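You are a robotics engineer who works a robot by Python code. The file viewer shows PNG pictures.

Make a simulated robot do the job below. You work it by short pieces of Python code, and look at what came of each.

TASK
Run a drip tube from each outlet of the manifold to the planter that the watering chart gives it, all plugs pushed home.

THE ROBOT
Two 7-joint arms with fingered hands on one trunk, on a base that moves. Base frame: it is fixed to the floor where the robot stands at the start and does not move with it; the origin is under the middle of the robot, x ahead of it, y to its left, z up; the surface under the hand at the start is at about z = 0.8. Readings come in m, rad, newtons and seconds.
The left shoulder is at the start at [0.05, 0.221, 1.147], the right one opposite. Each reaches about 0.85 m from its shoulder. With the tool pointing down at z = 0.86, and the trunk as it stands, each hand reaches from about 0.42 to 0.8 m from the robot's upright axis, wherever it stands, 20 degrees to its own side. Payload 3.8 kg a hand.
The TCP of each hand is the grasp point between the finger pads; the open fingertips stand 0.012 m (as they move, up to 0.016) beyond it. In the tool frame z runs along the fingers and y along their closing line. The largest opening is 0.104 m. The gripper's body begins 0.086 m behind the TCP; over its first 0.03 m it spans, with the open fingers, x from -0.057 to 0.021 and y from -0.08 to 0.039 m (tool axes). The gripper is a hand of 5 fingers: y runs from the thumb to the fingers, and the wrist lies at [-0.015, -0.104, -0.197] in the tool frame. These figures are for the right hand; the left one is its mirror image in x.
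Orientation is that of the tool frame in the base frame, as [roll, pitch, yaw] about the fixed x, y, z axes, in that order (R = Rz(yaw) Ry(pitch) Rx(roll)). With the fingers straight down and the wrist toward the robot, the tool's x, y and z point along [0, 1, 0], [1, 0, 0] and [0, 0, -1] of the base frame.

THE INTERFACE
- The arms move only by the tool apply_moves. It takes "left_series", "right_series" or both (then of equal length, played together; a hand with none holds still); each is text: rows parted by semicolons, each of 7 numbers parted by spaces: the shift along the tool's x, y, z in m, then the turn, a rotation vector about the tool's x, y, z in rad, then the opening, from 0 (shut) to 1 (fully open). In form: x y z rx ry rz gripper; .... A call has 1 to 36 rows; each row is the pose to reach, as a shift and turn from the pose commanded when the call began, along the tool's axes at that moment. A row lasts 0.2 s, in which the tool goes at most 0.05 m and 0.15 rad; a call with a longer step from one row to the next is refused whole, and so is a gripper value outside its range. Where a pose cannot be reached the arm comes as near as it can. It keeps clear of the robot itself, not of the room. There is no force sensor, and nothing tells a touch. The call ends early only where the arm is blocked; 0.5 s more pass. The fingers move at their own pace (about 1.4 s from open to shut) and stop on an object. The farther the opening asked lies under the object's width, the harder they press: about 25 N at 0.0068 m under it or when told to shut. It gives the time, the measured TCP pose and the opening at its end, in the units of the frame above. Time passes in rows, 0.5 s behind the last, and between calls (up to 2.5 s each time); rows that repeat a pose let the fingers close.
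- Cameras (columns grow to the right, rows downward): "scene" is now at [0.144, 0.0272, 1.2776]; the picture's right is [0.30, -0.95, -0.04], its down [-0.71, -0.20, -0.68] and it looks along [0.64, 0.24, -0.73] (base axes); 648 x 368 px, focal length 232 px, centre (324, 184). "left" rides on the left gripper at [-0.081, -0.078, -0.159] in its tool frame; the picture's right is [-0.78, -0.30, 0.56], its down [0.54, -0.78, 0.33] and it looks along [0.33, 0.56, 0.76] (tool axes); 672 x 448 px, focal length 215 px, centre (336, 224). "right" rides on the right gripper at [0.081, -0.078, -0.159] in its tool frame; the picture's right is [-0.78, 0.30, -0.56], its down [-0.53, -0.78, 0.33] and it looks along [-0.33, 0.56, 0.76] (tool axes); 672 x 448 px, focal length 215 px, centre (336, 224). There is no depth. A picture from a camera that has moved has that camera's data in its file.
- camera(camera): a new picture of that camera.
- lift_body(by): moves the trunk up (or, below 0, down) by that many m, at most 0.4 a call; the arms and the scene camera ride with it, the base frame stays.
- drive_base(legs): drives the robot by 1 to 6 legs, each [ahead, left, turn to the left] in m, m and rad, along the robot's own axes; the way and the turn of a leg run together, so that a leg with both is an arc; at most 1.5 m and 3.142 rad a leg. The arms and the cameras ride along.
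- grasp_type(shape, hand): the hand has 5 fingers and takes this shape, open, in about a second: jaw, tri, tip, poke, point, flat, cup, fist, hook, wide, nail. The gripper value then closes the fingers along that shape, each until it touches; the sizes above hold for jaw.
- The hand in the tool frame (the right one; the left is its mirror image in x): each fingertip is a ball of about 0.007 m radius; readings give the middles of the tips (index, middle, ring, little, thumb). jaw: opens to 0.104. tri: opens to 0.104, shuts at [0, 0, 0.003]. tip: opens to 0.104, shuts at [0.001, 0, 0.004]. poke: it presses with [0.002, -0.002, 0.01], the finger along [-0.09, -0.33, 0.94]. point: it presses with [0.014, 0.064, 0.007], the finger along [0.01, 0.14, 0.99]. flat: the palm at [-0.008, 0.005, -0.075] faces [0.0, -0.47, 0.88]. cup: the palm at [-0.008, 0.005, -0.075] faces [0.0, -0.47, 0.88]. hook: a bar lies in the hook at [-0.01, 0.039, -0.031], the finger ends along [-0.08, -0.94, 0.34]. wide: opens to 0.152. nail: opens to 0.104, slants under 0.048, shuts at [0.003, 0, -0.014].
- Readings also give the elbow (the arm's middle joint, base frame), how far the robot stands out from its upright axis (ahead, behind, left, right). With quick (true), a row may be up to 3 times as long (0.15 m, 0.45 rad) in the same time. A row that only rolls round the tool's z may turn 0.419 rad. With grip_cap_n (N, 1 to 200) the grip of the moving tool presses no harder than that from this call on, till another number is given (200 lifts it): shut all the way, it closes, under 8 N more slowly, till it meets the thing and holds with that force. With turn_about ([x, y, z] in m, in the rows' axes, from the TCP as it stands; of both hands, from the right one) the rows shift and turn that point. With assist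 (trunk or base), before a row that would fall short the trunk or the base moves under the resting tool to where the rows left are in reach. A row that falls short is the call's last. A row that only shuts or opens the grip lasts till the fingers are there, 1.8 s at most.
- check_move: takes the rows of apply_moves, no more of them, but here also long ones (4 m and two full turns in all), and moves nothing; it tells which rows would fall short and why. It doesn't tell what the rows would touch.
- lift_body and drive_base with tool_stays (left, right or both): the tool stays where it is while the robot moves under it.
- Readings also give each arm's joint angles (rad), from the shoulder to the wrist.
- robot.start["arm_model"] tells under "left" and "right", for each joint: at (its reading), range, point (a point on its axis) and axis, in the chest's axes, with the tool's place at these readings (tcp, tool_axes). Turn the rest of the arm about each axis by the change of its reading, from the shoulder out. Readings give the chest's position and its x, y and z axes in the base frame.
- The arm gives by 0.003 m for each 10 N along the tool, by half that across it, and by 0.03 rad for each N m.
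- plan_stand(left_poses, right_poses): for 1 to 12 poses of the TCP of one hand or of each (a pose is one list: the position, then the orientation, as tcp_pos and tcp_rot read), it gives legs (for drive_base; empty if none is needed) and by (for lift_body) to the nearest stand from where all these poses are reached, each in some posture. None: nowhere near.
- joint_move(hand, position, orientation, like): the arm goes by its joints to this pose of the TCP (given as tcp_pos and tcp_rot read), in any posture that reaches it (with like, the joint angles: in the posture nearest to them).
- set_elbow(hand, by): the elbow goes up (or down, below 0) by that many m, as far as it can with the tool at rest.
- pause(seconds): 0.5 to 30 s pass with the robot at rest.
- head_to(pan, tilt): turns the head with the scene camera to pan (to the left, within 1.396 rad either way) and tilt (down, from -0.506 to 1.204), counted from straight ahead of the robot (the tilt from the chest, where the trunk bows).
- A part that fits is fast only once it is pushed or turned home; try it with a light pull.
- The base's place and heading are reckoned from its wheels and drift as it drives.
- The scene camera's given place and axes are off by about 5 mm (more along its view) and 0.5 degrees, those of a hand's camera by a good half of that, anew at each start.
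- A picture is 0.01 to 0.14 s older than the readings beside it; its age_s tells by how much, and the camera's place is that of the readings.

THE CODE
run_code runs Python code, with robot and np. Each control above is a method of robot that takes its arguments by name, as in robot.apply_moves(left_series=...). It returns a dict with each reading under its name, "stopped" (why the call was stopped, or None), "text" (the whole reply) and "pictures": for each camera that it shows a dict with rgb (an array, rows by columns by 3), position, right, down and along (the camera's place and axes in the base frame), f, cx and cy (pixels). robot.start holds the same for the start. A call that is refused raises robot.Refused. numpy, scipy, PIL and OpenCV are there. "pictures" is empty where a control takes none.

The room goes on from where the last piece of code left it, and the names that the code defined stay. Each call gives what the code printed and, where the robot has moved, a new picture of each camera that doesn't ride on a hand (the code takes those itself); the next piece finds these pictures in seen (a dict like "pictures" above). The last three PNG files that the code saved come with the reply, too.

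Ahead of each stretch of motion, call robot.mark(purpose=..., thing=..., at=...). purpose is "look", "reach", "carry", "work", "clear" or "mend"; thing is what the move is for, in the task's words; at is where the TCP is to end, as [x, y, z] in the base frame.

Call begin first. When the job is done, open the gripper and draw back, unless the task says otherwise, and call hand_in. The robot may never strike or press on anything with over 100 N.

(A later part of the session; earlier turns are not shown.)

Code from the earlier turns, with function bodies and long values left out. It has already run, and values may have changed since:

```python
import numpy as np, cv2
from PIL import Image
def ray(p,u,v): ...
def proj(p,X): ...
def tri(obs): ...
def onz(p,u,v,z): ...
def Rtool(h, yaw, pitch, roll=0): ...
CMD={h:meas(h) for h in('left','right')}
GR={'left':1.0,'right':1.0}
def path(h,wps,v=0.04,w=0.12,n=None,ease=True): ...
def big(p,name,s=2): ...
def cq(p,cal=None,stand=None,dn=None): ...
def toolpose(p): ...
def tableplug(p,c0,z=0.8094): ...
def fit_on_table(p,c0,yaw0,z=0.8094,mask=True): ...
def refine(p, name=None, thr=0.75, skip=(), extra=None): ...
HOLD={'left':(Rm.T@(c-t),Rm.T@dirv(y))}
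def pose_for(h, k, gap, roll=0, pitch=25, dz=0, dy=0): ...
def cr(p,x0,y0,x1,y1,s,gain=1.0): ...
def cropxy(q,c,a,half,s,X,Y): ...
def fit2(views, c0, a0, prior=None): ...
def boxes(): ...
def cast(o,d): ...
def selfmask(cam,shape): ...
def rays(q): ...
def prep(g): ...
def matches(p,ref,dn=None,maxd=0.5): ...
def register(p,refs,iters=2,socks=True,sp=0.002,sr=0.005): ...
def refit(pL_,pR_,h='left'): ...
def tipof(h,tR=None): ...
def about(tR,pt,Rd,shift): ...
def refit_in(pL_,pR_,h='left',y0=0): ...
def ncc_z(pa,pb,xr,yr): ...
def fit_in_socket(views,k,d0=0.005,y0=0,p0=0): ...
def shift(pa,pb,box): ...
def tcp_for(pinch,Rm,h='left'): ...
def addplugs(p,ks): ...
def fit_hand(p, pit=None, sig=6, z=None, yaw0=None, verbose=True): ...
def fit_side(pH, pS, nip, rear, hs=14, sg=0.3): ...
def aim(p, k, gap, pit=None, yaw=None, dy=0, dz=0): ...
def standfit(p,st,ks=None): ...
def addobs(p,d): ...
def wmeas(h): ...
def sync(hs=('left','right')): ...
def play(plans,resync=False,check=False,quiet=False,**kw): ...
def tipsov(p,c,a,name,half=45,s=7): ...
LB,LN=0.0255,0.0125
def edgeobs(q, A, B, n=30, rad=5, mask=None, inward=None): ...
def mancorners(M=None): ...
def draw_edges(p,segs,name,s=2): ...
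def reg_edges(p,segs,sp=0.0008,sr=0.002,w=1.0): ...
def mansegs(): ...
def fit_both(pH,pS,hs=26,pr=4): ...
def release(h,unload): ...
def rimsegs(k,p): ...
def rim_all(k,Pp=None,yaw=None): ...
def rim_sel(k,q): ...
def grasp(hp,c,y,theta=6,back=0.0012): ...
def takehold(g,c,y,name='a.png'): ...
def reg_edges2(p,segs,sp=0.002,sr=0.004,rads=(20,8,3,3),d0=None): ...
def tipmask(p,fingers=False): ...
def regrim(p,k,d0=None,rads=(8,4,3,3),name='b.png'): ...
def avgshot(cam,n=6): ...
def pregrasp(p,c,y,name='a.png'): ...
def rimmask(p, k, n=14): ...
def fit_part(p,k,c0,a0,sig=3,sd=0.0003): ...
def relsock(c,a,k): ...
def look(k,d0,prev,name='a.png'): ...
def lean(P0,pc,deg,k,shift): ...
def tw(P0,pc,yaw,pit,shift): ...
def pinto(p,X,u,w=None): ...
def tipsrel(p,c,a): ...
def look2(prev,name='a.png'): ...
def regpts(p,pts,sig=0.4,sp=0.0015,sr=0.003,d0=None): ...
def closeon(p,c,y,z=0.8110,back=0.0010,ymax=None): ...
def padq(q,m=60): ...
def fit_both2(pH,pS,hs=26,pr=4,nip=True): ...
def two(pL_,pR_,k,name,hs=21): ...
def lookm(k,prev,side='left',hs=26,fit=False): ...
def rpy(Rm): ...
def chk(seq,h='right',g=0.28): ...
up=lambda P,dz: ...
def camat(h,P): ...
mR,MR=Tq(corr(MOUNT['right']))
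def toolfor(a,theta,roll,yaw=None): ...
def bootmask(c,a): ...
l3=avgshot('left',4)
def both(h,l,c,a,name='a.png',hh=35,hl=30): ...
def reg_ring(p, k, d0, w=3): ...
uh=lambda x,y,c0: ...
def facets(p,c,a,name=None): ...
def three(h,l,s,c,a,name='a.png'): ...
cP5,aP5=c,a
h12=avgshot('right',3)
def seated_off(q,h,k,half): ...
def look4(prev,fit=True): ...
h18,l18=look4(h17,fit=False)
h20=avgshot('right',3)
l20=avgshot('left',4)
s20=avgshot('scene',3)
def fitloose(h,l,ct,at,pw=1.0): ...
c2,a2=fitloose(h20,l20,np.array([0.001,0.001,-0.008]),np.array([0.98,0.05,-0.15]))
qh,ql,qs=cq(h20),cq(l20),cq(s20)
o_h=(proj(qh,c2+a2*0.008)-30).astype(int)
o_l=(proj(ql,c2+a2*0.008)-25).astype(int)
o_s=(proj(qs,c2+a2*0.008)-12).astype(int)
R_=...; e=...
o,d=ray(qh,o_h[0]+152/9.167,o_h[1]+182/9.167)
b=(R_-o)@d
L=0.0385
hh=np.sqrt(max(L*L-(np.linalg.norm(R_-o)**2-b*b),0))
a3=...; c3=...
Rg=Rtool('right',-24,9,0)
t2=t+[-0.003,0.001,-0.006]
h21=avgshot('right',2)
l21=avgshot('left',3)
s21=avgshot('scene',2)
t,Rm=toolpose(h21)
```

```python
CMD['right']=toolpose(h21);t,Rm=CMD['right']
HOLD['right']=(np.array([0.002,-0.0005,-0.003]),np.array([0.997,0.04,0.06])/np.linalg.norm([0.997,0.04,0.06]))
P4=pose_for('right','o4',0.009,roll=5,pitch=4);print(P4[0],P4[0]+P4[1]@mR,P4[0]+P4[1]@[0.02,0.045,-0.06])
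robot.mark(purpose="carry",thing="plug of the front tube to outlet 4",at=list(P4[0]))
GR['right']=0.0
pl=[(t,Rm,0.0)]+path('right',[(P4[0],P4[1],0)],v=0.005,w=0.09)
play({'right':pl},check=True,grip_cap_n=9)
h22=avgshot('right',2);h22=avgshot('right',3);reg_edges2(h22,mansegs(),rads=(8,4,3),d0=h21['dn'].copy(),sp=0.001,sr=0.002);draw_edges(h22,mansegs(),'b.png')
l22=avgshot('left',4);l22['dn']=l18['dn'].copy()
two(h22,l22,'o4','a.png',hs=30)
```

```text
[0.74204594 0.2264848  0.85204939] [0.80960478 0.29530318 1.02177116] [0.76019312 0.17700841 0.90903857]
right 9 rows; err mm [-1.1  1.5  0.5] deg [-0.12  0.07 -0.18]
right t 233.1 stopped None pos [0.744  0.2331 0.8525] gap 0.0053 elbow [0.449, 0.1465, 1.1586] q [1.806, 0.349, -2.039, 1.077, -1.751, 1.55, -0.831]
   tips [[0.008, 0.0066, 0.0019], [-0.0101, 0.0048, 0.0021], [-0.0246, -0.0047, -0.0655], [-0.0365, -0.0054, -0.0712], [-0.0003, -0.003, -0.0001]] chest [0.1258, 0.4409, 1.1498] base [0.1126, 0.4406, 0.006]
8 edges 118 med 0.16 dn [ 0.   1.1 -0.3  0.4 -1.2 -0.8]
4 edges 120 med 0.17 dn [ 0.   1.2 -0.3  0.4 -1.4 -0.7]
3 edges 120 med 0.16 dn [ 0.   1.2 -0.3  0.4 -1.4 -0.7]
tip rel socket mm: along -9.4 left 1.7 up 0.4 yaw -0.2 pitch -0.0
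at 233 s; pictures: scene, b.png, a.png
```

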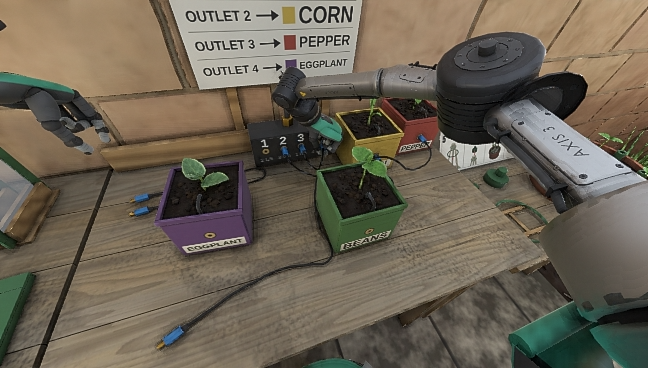

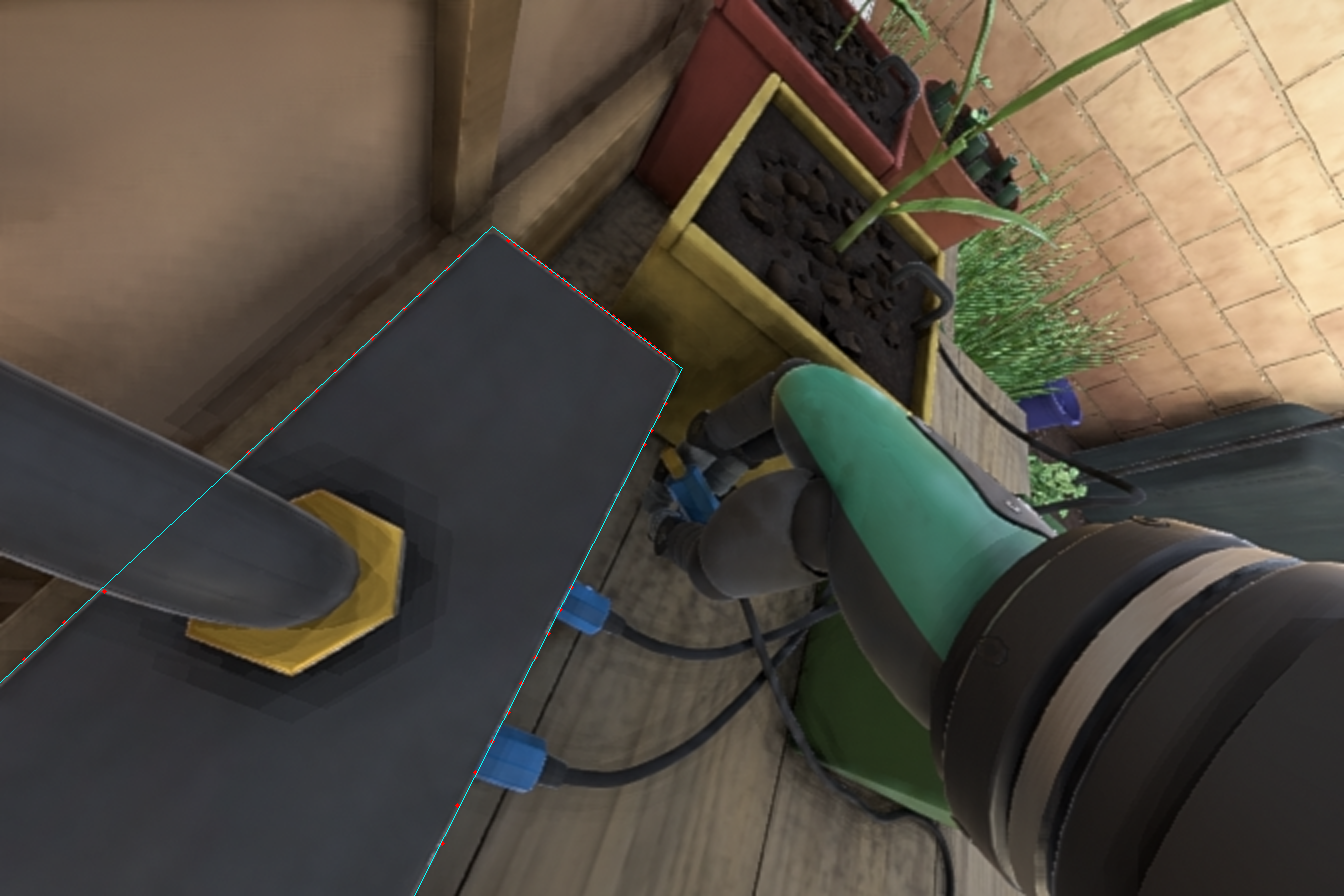

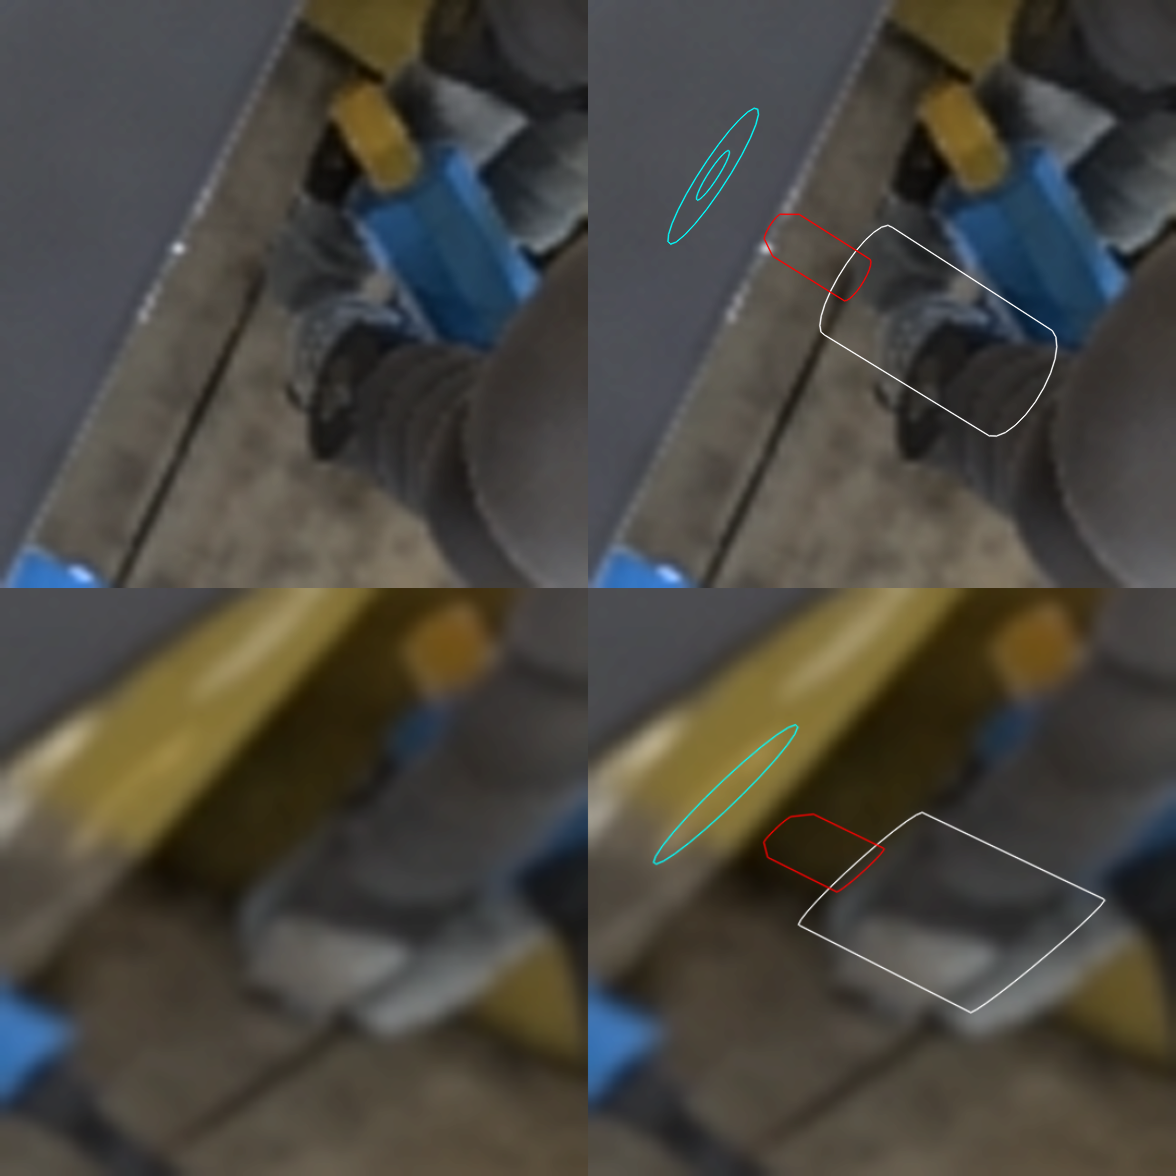

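```python
CMD['right']=toolpose(h22);t,Rm=CMD['right']
Rg=toolfor(aP5,29,6,yaw=-23);tg=np.array([0.7235,0.2425,0.831])
robot.mark(purpose="mend",thing="plug of the front tube, to grip it anew",at=list(tg))
pl=path('right',[(tg+[0.003,-0.002,0.004],Rg,0.08),(tg,Rg,0.25)],v=0.007,w=0.09)+[(tg,Rg,0.25)]
play({'right':pl},check=True)
h23=avgshot('right',2);h23=avgshot('right',3);reg_edges2(h23,mansegs(),rads=(8,4,3),d0=h12['dn'].copy(),sp=0.0015,sr=0.002)
l23=avgshot('left',4);l23['dn']=l3['dn'].copy();s23=avgshot('scene',4);refine(s23)
three(h23,l23,s23,cP5,aP5)
```

```text
right 10 rows; err mm [-1.8 -2.8 -1.2] deg [0.17 0.04 0.22]
right t 235.4 stopped None pos [0.7247 0.2449 0.8298] gap 0.0248 elbow [0.4579, 0.2009, 1.1241] q [1.674, 0.168, -1.97, 0.695, -1.587, 1.744, -0.607]
   tips [[0.0091, 0.0195, 0.0043], [-0.0091, 0.0202, 0.0031], [-0.0253, -0.007, -0.0552], [-0.0374, -0.0079, -0.0624], [0.0009, -0.0198, 0.0036]] chest [0.1258, 0.4409, 1.1498] base [0.1126, 0.4406, 0.006]
8 edges 107 med 0.13 dn [ 1.3  1.4  1.4  0.  -1.  -1.5]
4 edges 106 med 0.13 dn [ 1.2  1.4  1.4  0.1 -1.2 -1.3]
3 edges 106 med 0.13 dn [ 1.2  1.4  1.4  0.1 -1.2 -1.3]
reg ['o1', 'beans', 'egg'] dn [-0.  -0.1  0.1  0.2  0.  -0.3] res px [-0.01  0.06 -0.04 -0.05  0.04 -0.01]
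in tool [-0.0011 -0.003   0.0004] [0.875 0.019 0.484]
at 235 s; pictures: scene, a.png
```

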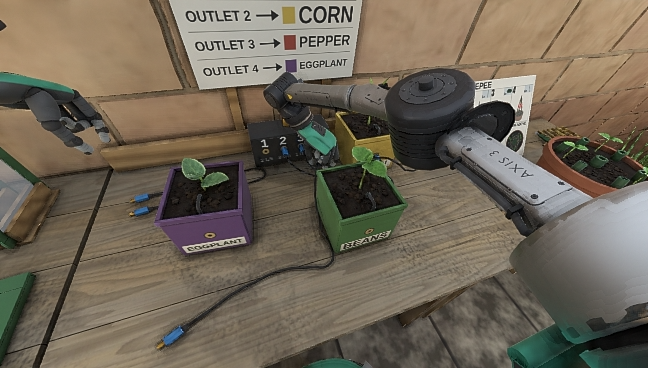

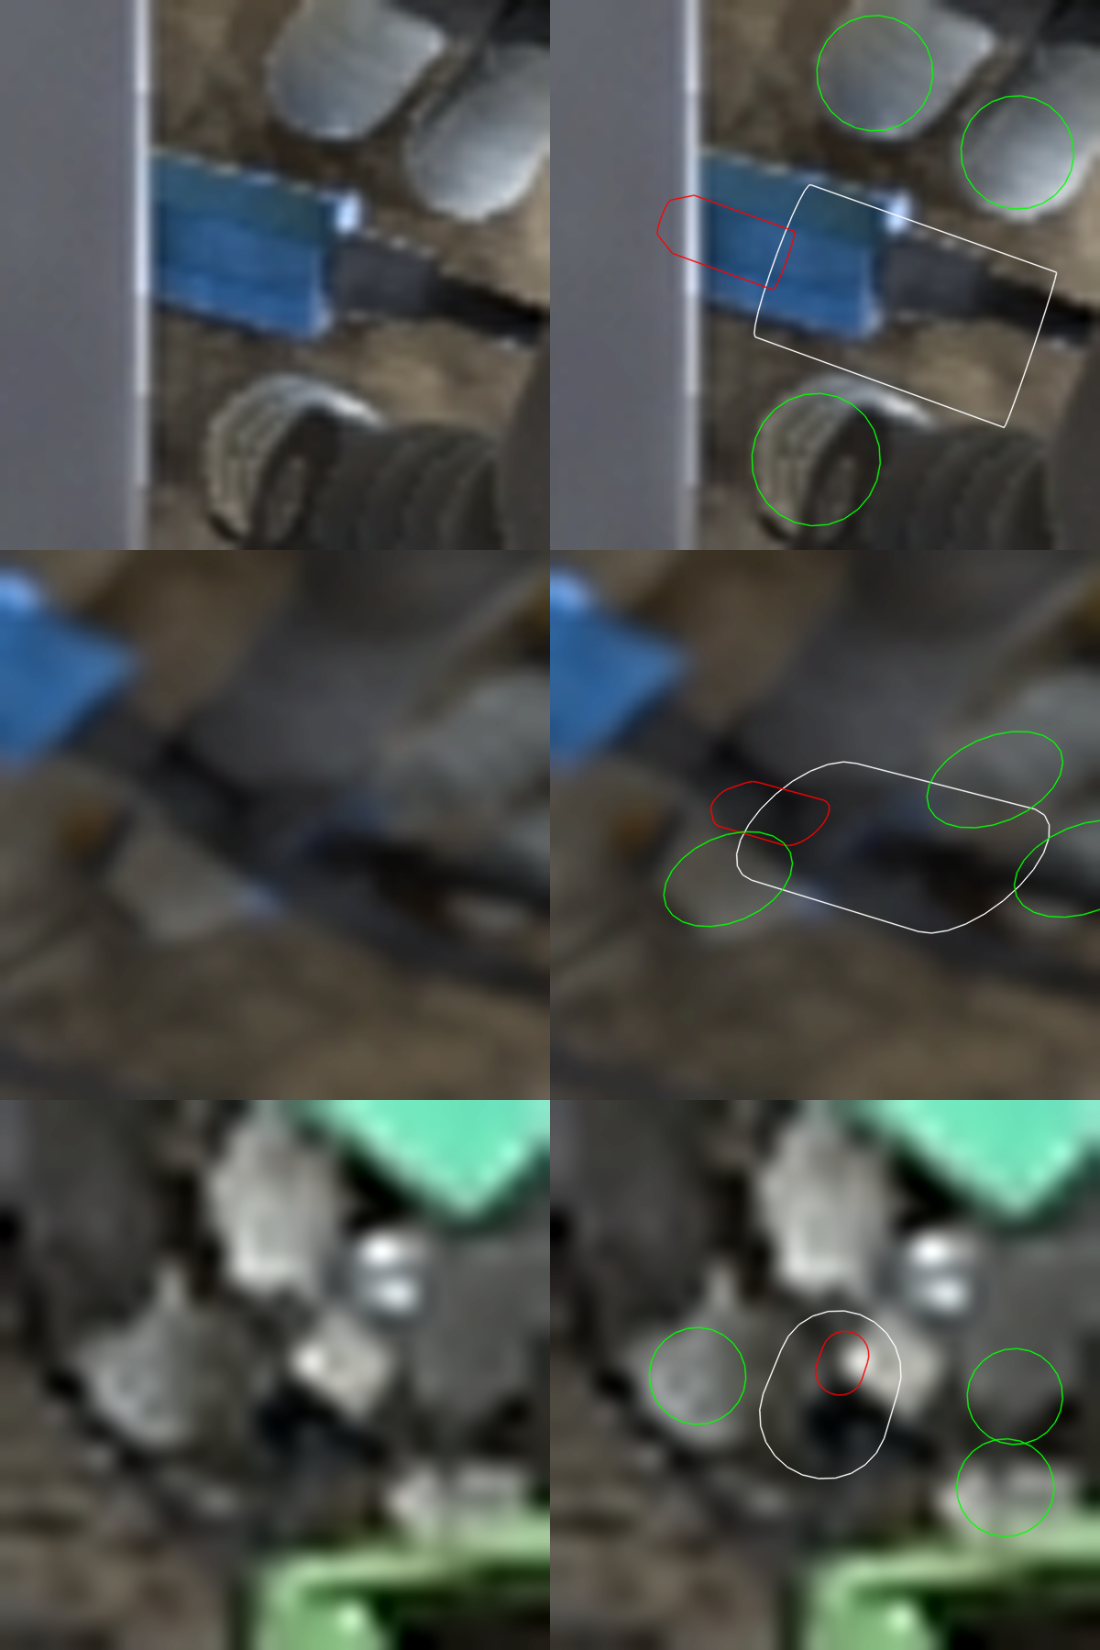

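```python
qh,ql,qs=cq(h23),cq(l23),cq(s23)
o_h=(proj(qh,cP5+aP5*0.008)-30).astype(int);o_l=(proj(ql,cP5+aP5*0.008)-25).astype(int);o_s=(proj(qs,cP5+aP5*0.008)-12).astype(int)
R_,e=tri([(qh,o_h[0]+328/9.167,o_h[1]+270/9.167),(ql,o_l[0]+305/11,o_l[1]+(858-550)/11)]);print('rear',R_.round(4),e)
o,d=ray(ql,o_l[0]+80/11,o_l[1]+(828-550)/11);b=(R_-o)@d;L=0.038;hh=np.sqrt(max(L*L-(np.linalg.norm(R_-o)**2-b*b),0));T_=o+d*(b+hh)
a=(T_-R_)/np.linalg.norm(T_-R_);c=R_+a*LB/2;print('tip',T_.round(4),'c',c.round(4),'yaw %.1f pitch %.1f'%(np.degrees(np.arctan2(a[1],a[0])),np.degrees(np.arcsin(a[2]))))
t,Rm=toolpose(h23);print('rear in tool',(Rm.T@(R_-t)).round(4),(Rm.T@a).round(3))
three(h23,l23,s23,c,a)
Image.fromarray(cr(l23,560,80,672,170,10,2.2)).save('b.png')
```

```text
rear [0.7243 0.2409 0.8249] [array([-1. ,  0.6]), array([ 1. , -0.2])]
tip [0.7512 0.2279 0.8015] c [0.7333 0.2365 0.8171] yaw -25.7 pitch -38.1
rear in tool [ 0.0013 -0.0001  0.0052] [0.791 0.058 0.609]
in tool [0.0114 0.0007 0.013 ] [0.791 0.058 0.609]
at 235 s; pictures: a.png, b.png
```

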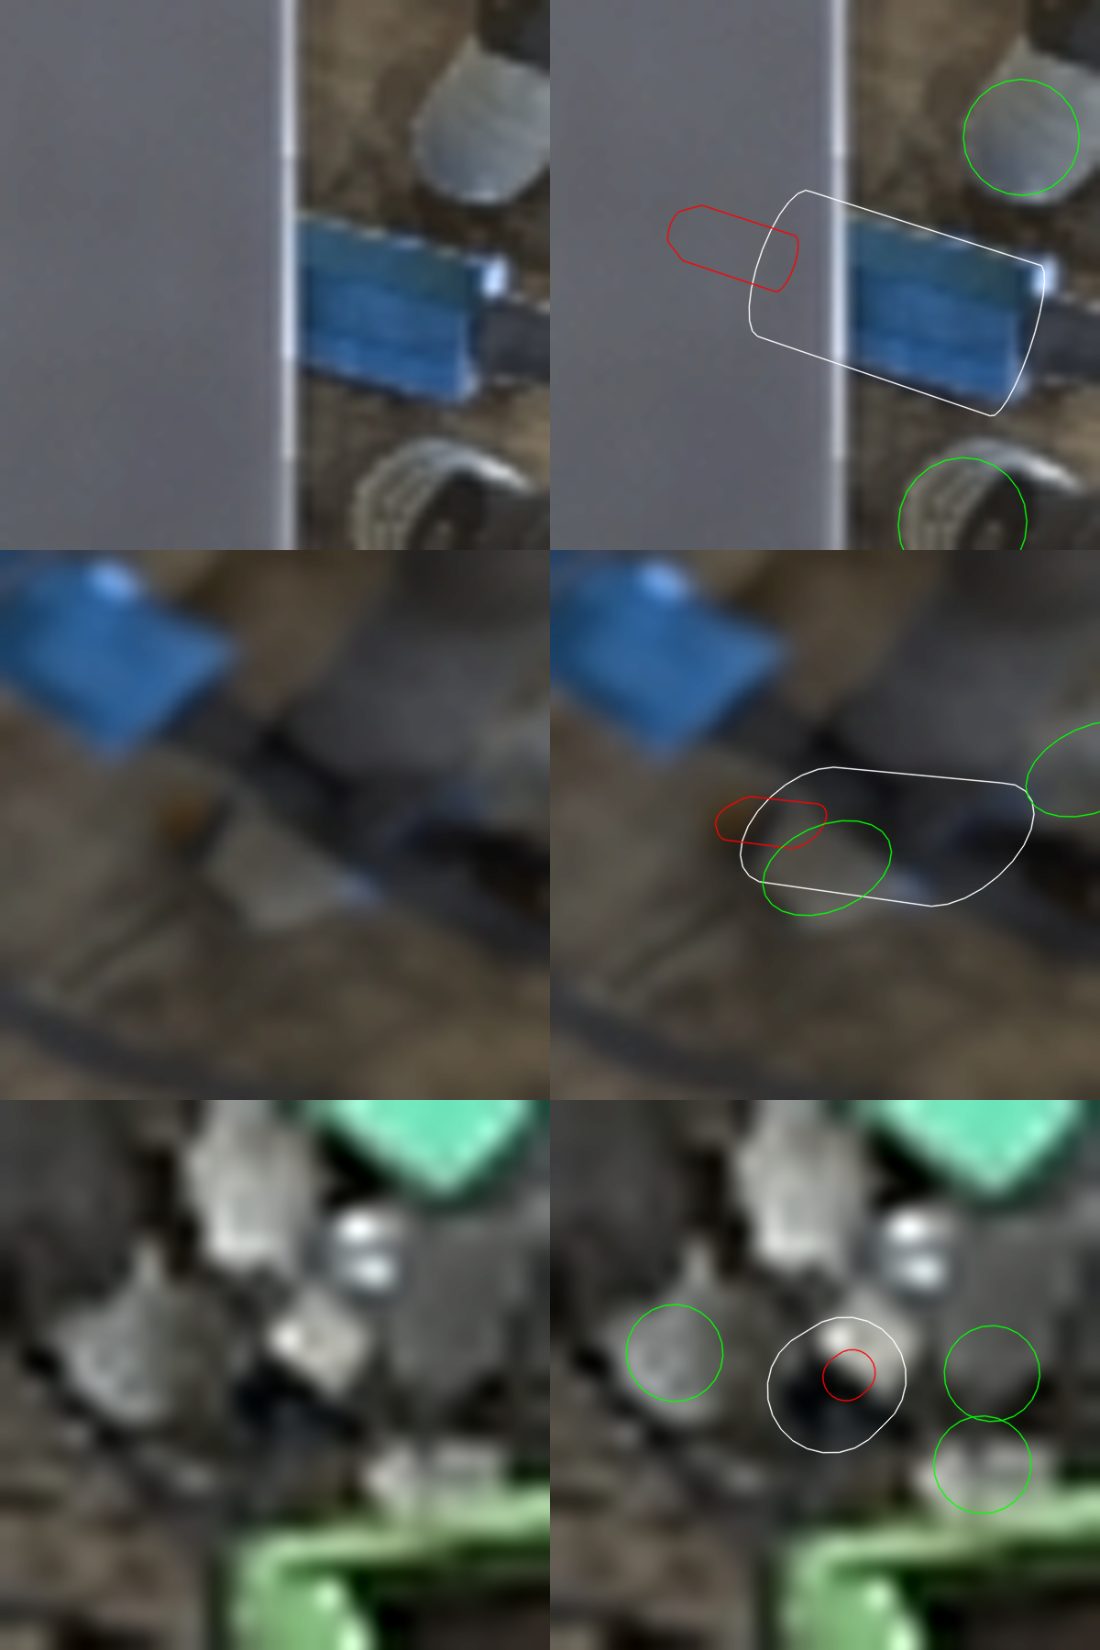

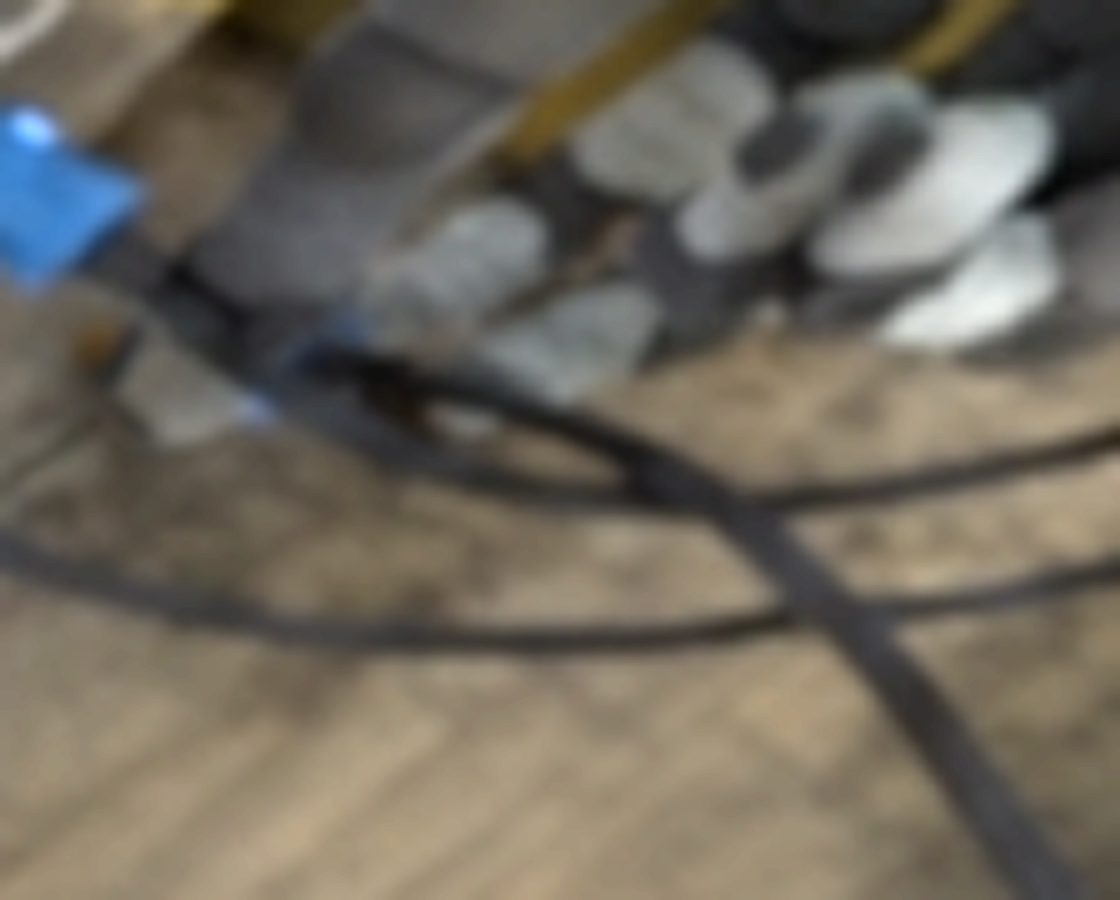

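```python
CMD['right']=toolpose(h23);t,Rm=CMD['right']
t2=t+Rm@[-0.014,-0.001,-0.0055]
robot.mark(purpose="mend",thing="front tube, just behind its plug",at=list(t2))
play({'right':path('right',[(t2,Rm,0.18)],v=0.007)+[(t2,Rm,0.0)]},check=True,grip_cap_n=14)
h24=avgshot('right',2);h24['dn']=h23['dn'].copy();l24=avgshot('left',3);l24['dn']=l3['dn'].copy()
Image.fromarray(np.hstack([cr(h24,275,215,375,315,6,1.8),cr(l24,565,75,665,175,6,2.0)])).save('a.png')
```

```text
right 6 rows; err mm [-0.2 -0.6  0.6] deg [ 0.21  0.12 -0.14]
right t 237.9 stopped None pos [0.7133 0.252  0.8364] gap 0.0 elbow [0.4581, 0.1857, 1.1273] q [1.705, 0.22, -1.962, 0.827, -1.578, 1.759, -0.532]
   tips [[0.0088, 0.0066, 0.0041], [-0.0082, 0.0037, 0.005], [-0.0253, -0.007, -0.0552], [-0.0366, -0.0075, -0.062], [0.0002, -0.0106, 0.0036]] chest [0.1258, 0.4409, 1.1498] base [0.1126, 0.4406, 0.006]
at 238 s; pictures: scene, a.png
```

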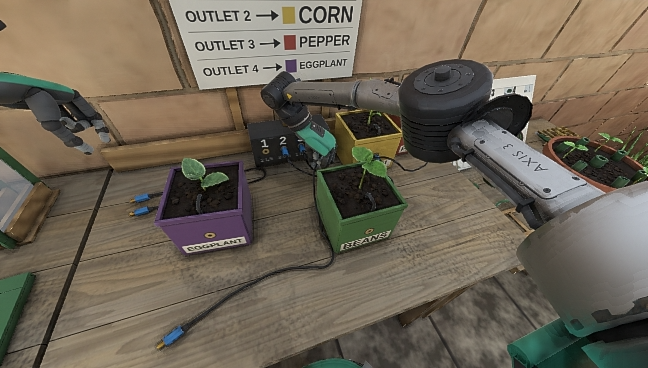

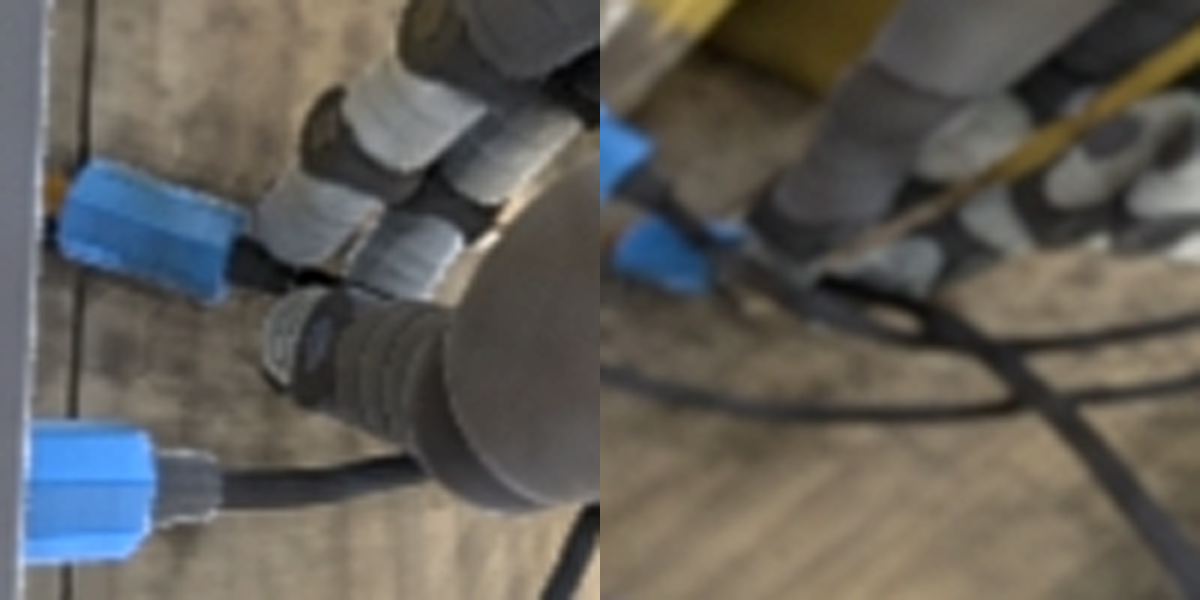

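```python
t,Rm=CMD['right']
robot.mark(purpose="mend",thing="front tube, back to the open table",at=[0.452,0.495,0.83])
wps=[(t+[-0.003,0.008,0.05],Rtool('right',-18,6,4),0),(np.array([0.675,0.33,0.96]),Rtool('right',-3,10,2),0),(np.array([0.60,0.365,0.975]),Rtool('right',12,10,2),0)]
play({'right':path('right',wps,v=0.025,w=0.1)},check=True)
h25=avgshot('right',2);s25=avgshot('scene',2);big(h25,'a.png');big(s25,'b.png')
```

```text
right 12 rows; err mm [ 2.2 -2.6  1.2] deg [ 0.43  0.17 -0.13]
right t 240.9 stopped None pos [0.6053 0.3676 0.9762] gap 0.0 elbow [0.4304, 0.1504, 1.2553] q [2.131, 0.344, -1.937, 1.778, -1.607, 1.782, -0.38]
   tips [[0.0089, 0.0033, 0.0039], [-0.007, 0.004, 0.0037], [-0.0249, -0.0059, -0.0625], [-0.0367, -0.0075, -0.0677], [-0.001, -0.01, 0.0042]] chest [0.1244, 0.4422, 1.1527] base [0.1126, 0.4406, 0.006]
at 241 s; pictures: scene, a.png, b.png
```

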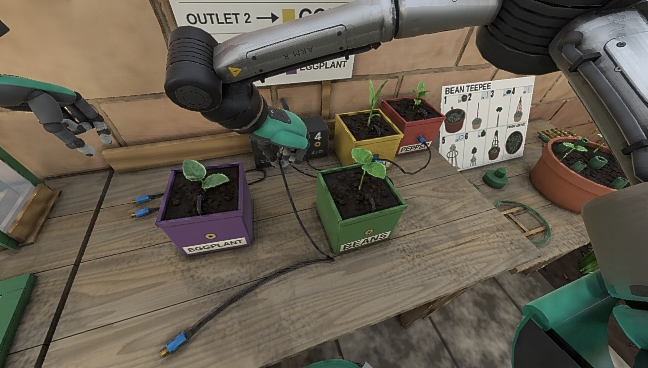

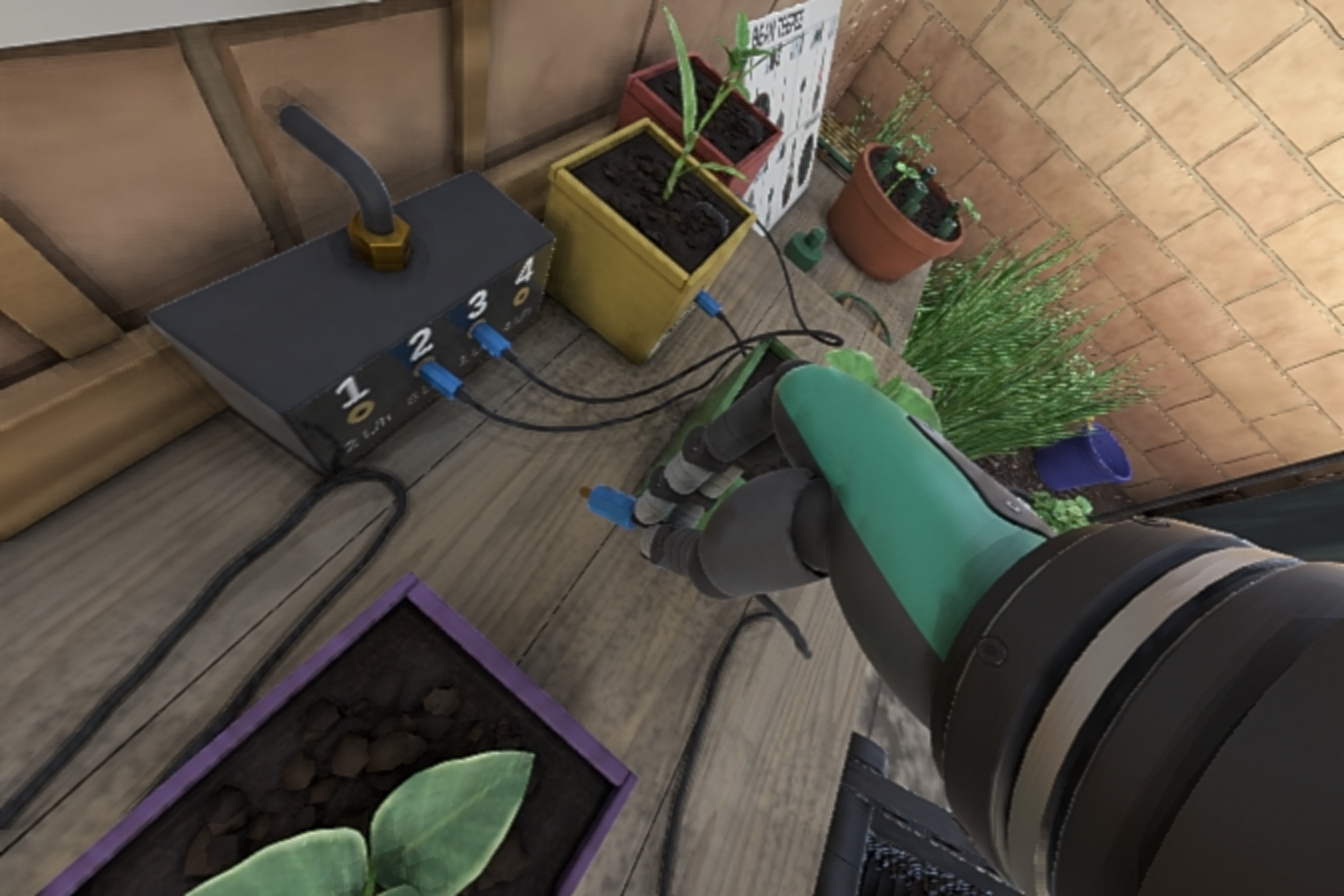

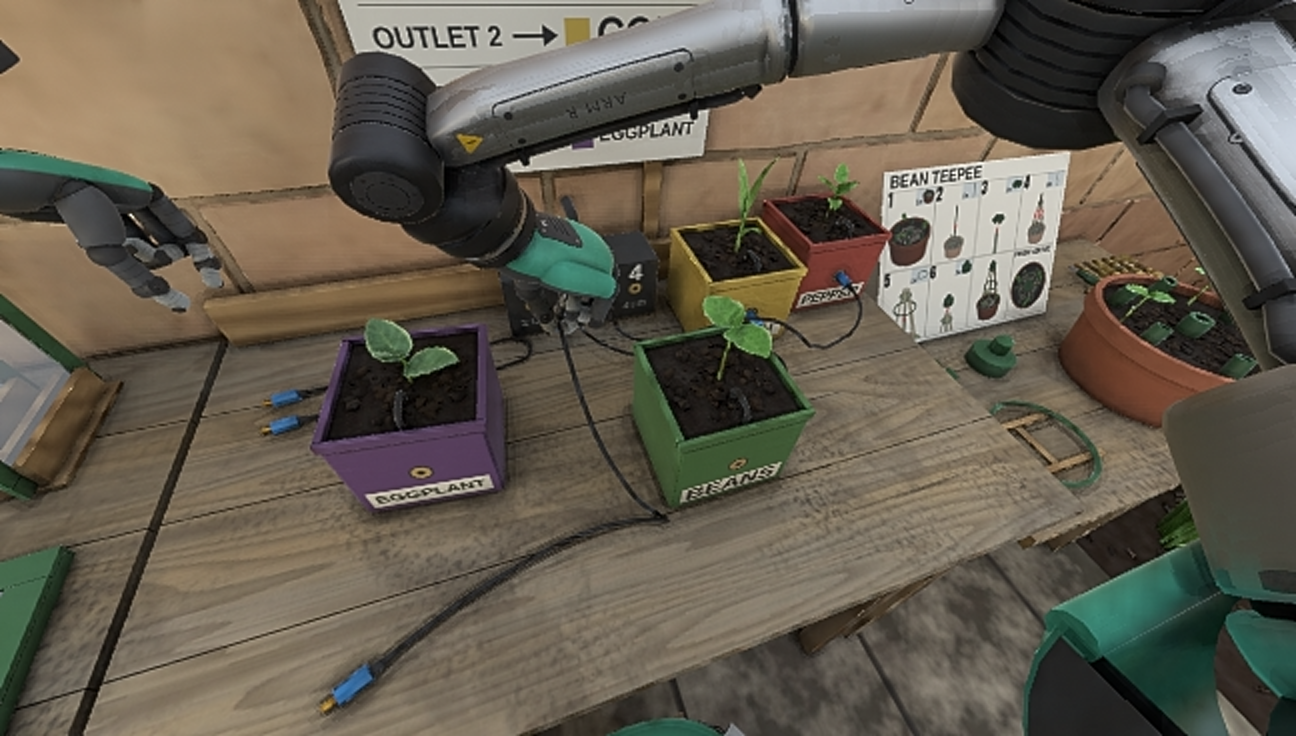

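```python
wps=[(np.array([0.505,0.39,0.975]),Rtool('right',45,10,0),0),(np.array([0.463,0.47,0.94]),Rtool('right',72,10,-2),0),(np.array([0.456,0.537,0.87]),Rtool('right',80,10,-2),0),(np.array([0.454,0.528,0.83]),Rtool('right',80,10,-2),0)]
pl=path('right',wps,v=0.028,w=0.12);tE,RE,_=pl[-1]
pl+=[(tE,RE,0.27),(tE+[0,0.002,0.012],RE,0.27)]
play({'right':pl},check=True)
h26=avgshot('right',2);h26=avgshot('right',3);s26=avgshot('scene',2);big(h26,'a.png');big(s26,'b.png')
```

```text
right 18 rows; err mm [ 0.2 -0.   1.3] deg [ 0.25  0.24 -0.17]
right t 245.7 stopped None pos [0.4574 0.5353 0.8433] gap 0.0328 elbow [0.4573, 0.2443, 1.1985] q [1.944, 0.012, -2.058, 2.133, -2.239, 1.435, -0.611]
   tips [[0.0085, 0.0225, 0.0046], [-0.0094, 0.0245, 0.004], [-0.025, -0.007, -0.0556], [-0.0363, -0.0091, -0.0614], [-0.0004, -0.0222, 0.0033]] chest [0.1244, 0.4422, 1.1522] base [0.1126, 0.4406, 0.006]
at 246 s; pictures: scene, a.png, b.png
```

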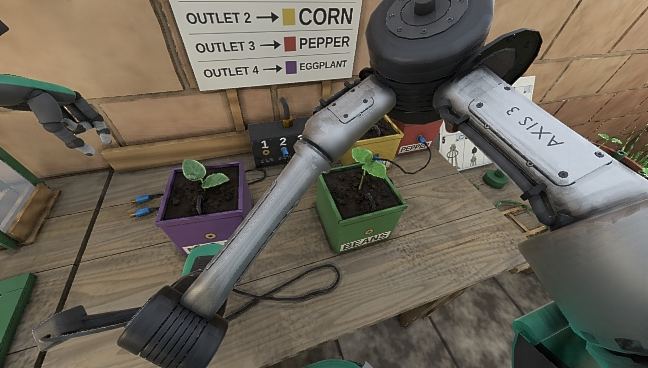

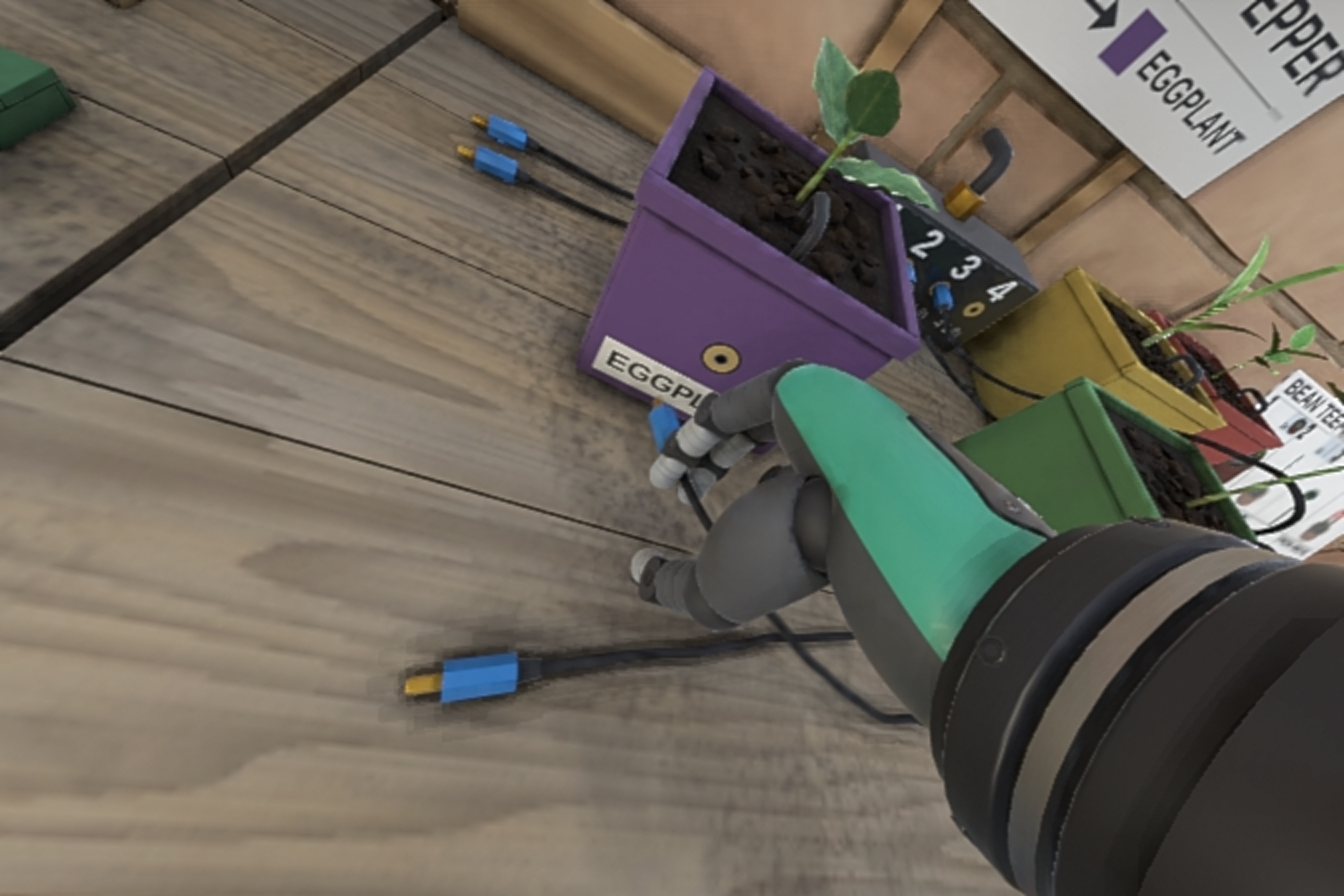

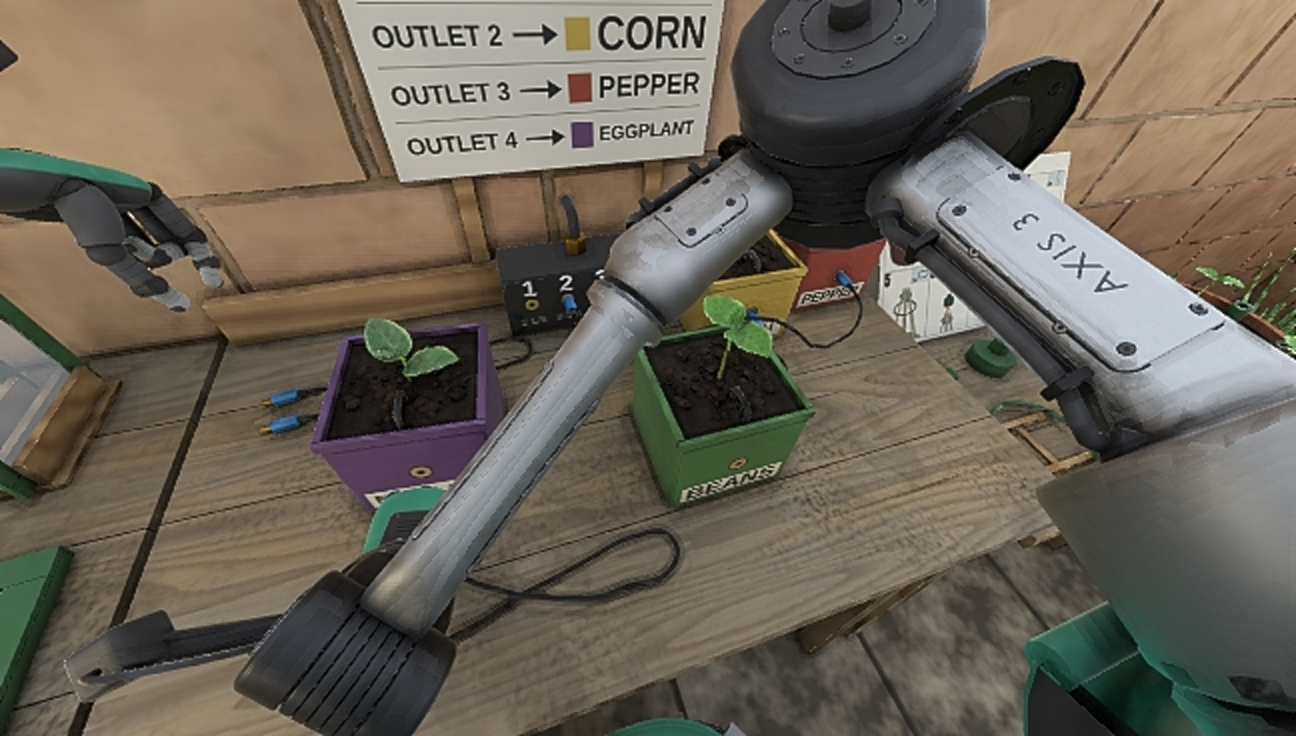

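```python
refine(h26);refine(s26);qh=cq(h26);qs=cq(s26)
for nm,(u,v) in {'A1 tip':(657,401),'A1 front':(660,412),'A1 rear?':(672,455),'tube':(688,490),'tube2':(708,528),'cross':(785,637),'tube3':(880,718),'A2 tip':(405,686),'A2 c':(480,678),'A2 tube':(700,648)}.items():
    print(nm,onz(qh,u/2,v/2,0.808 if 'A' in nm and 'tube' not in nm else 0.804).round(3))
for u,v in [(470,580),(515,595),(560,600),(620,597),(665,580),(680,550),(660,530),(620,540),(560,572),(455,637)]:print(onz(qs,u/2,v/2,0.804).round(3),end=' ')
cB,yB,l=tableplug(h26,onz(qh,240,339,0.8082),z=0.8082);cB,yB,cost=fit_on_table(h26,cB,yB,z=0.8082,mask=False);print('\nA2',cB.round(4),yB,cost)
Image.fromarray(cr(h26,300,180,400,280,9,1.4)).save('a.png')
l26=avgshot('left',2);big(l26,'b.png')
```

```text
reg ['o4', 'egg'] dn [ 0.3 -0.4 -0.1  0.5  0.6  0.6] res px [ 0.01  0.06  0.04 -0.09]
reg ['o1', 'beans', 'egg'] dn [ 0.  -0.1  0.1  0.1  0.1 -0.5] res px [-0.03  0.07 -0.01 -0.06  0.03 -0.02]
A1 tip [0.547 0.533 0.808]
A1 front [0.54  0.53  0.808]
A1 rear? [0.513 0.518 0.808]
tube [0.496 0.503 0.804]
tube2 [0.476 0.488 0.804]
cross [0.427 0.435 0.804]
tube3 [0.397 0.371 0.804]
A2 tip [0.379 0.608 0.808]
A2 c [0.385 0.584 0.808]
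A2 tube [0.413 0.487 0.804]
[0.451 0.494 0.804] [0.425 0.456 0.804] [0.408 0.417 0.804] [0.393 0.363 0.804] [0.394 0.317 0.804] [0.417 0.292 0.804] [0.443 0.305 0.804] [0.445 0.348 0.804] [0.433 0.412 0.804] [0.406 0.511 0.804] 
A2 [0.3857 0.5837 0.8082] 106.10867072697509 28.064247596114974
at 246 s; pictures: a.png, b.png
```

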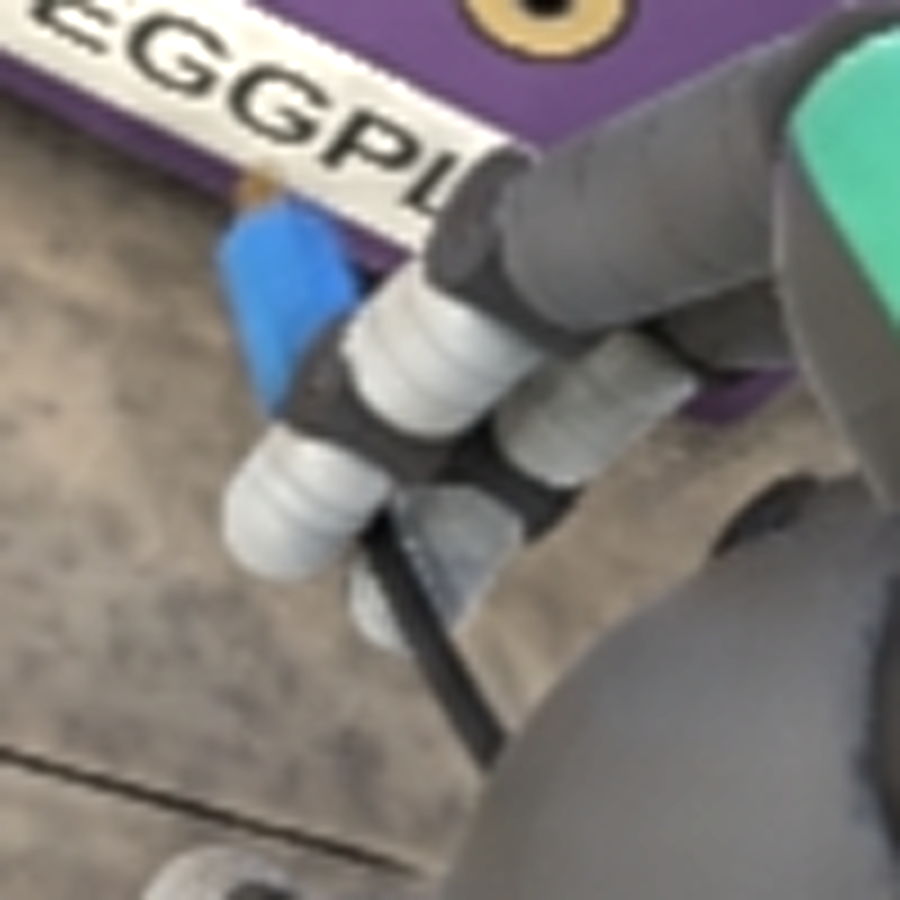

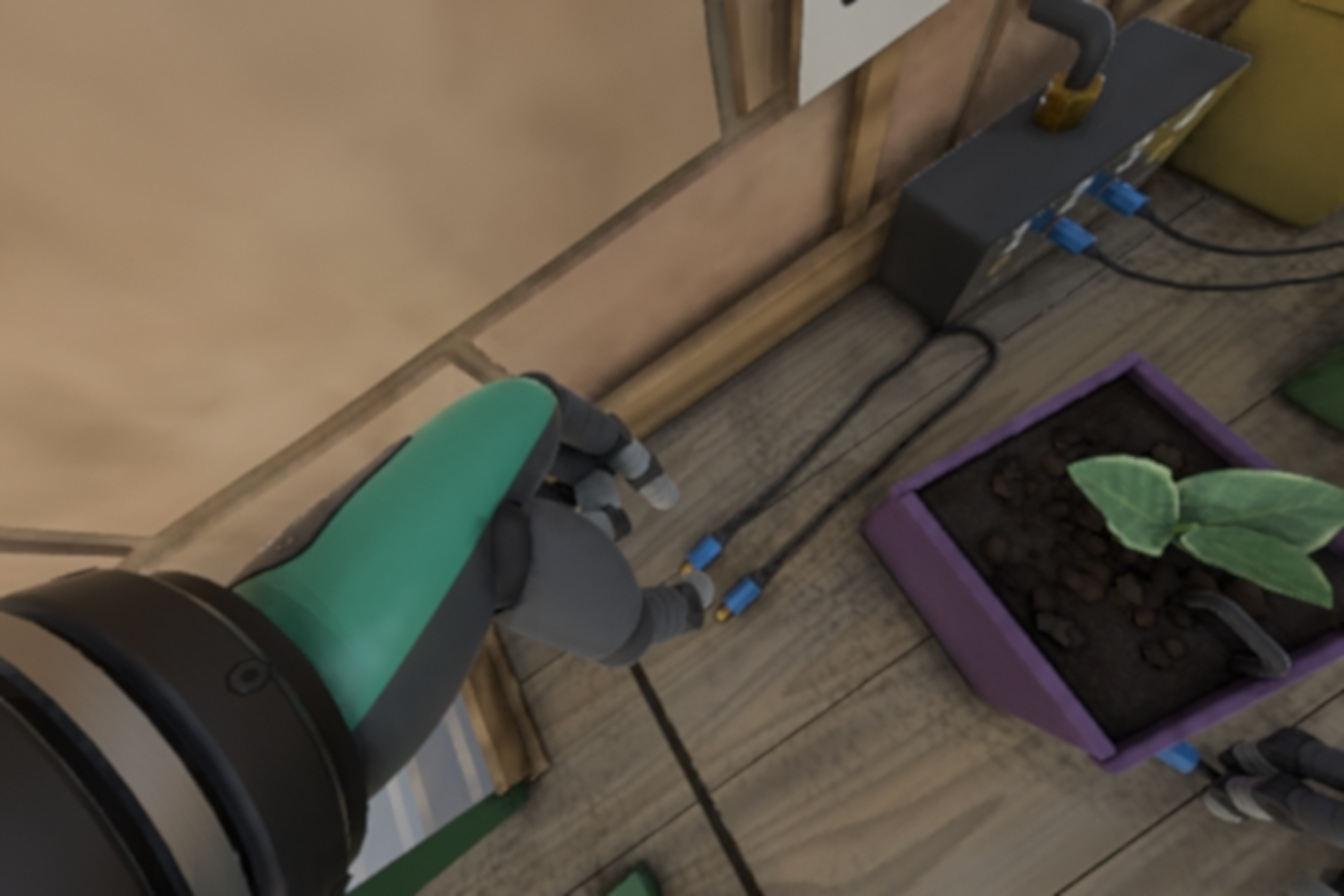

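```python
l26=avgshot('left',4);l26['dn']=l18['dn'].copy();ql=cq(l26)
Image.fromarray(cr(l26,560,340,672,430,10,1.7)).save('b.png')
t,Rm=toolpose(h26);tp=np.array(h26['st']['right_fingertips'])
for i in (0,1,4):print(i,(t+Rm@tp[i]).round(4),proj(ql,t+Rm@tp[i]).round(1))
X,e=tri([(qh,300+285/9,180+310/9),(ql,588,378)]);print('plug',X.round(4),e,(Rm.T@(X-t)).round(4))
```

```text
0 [0.4789 0.5347 0.841 ] [609.4 401. ]
1 [0.4778 0.5169 0.8385] [622.3 391.2]
4 [0.4334 0.5338 0.8393] [657.6 450.8]
plug [0.503  0.5366 0.8431] [array([1.5, 0.2]), array([-1.4,  0.6])] [0.0148 0.0459 0.0044]
at 246 s; pictures: b.png
```

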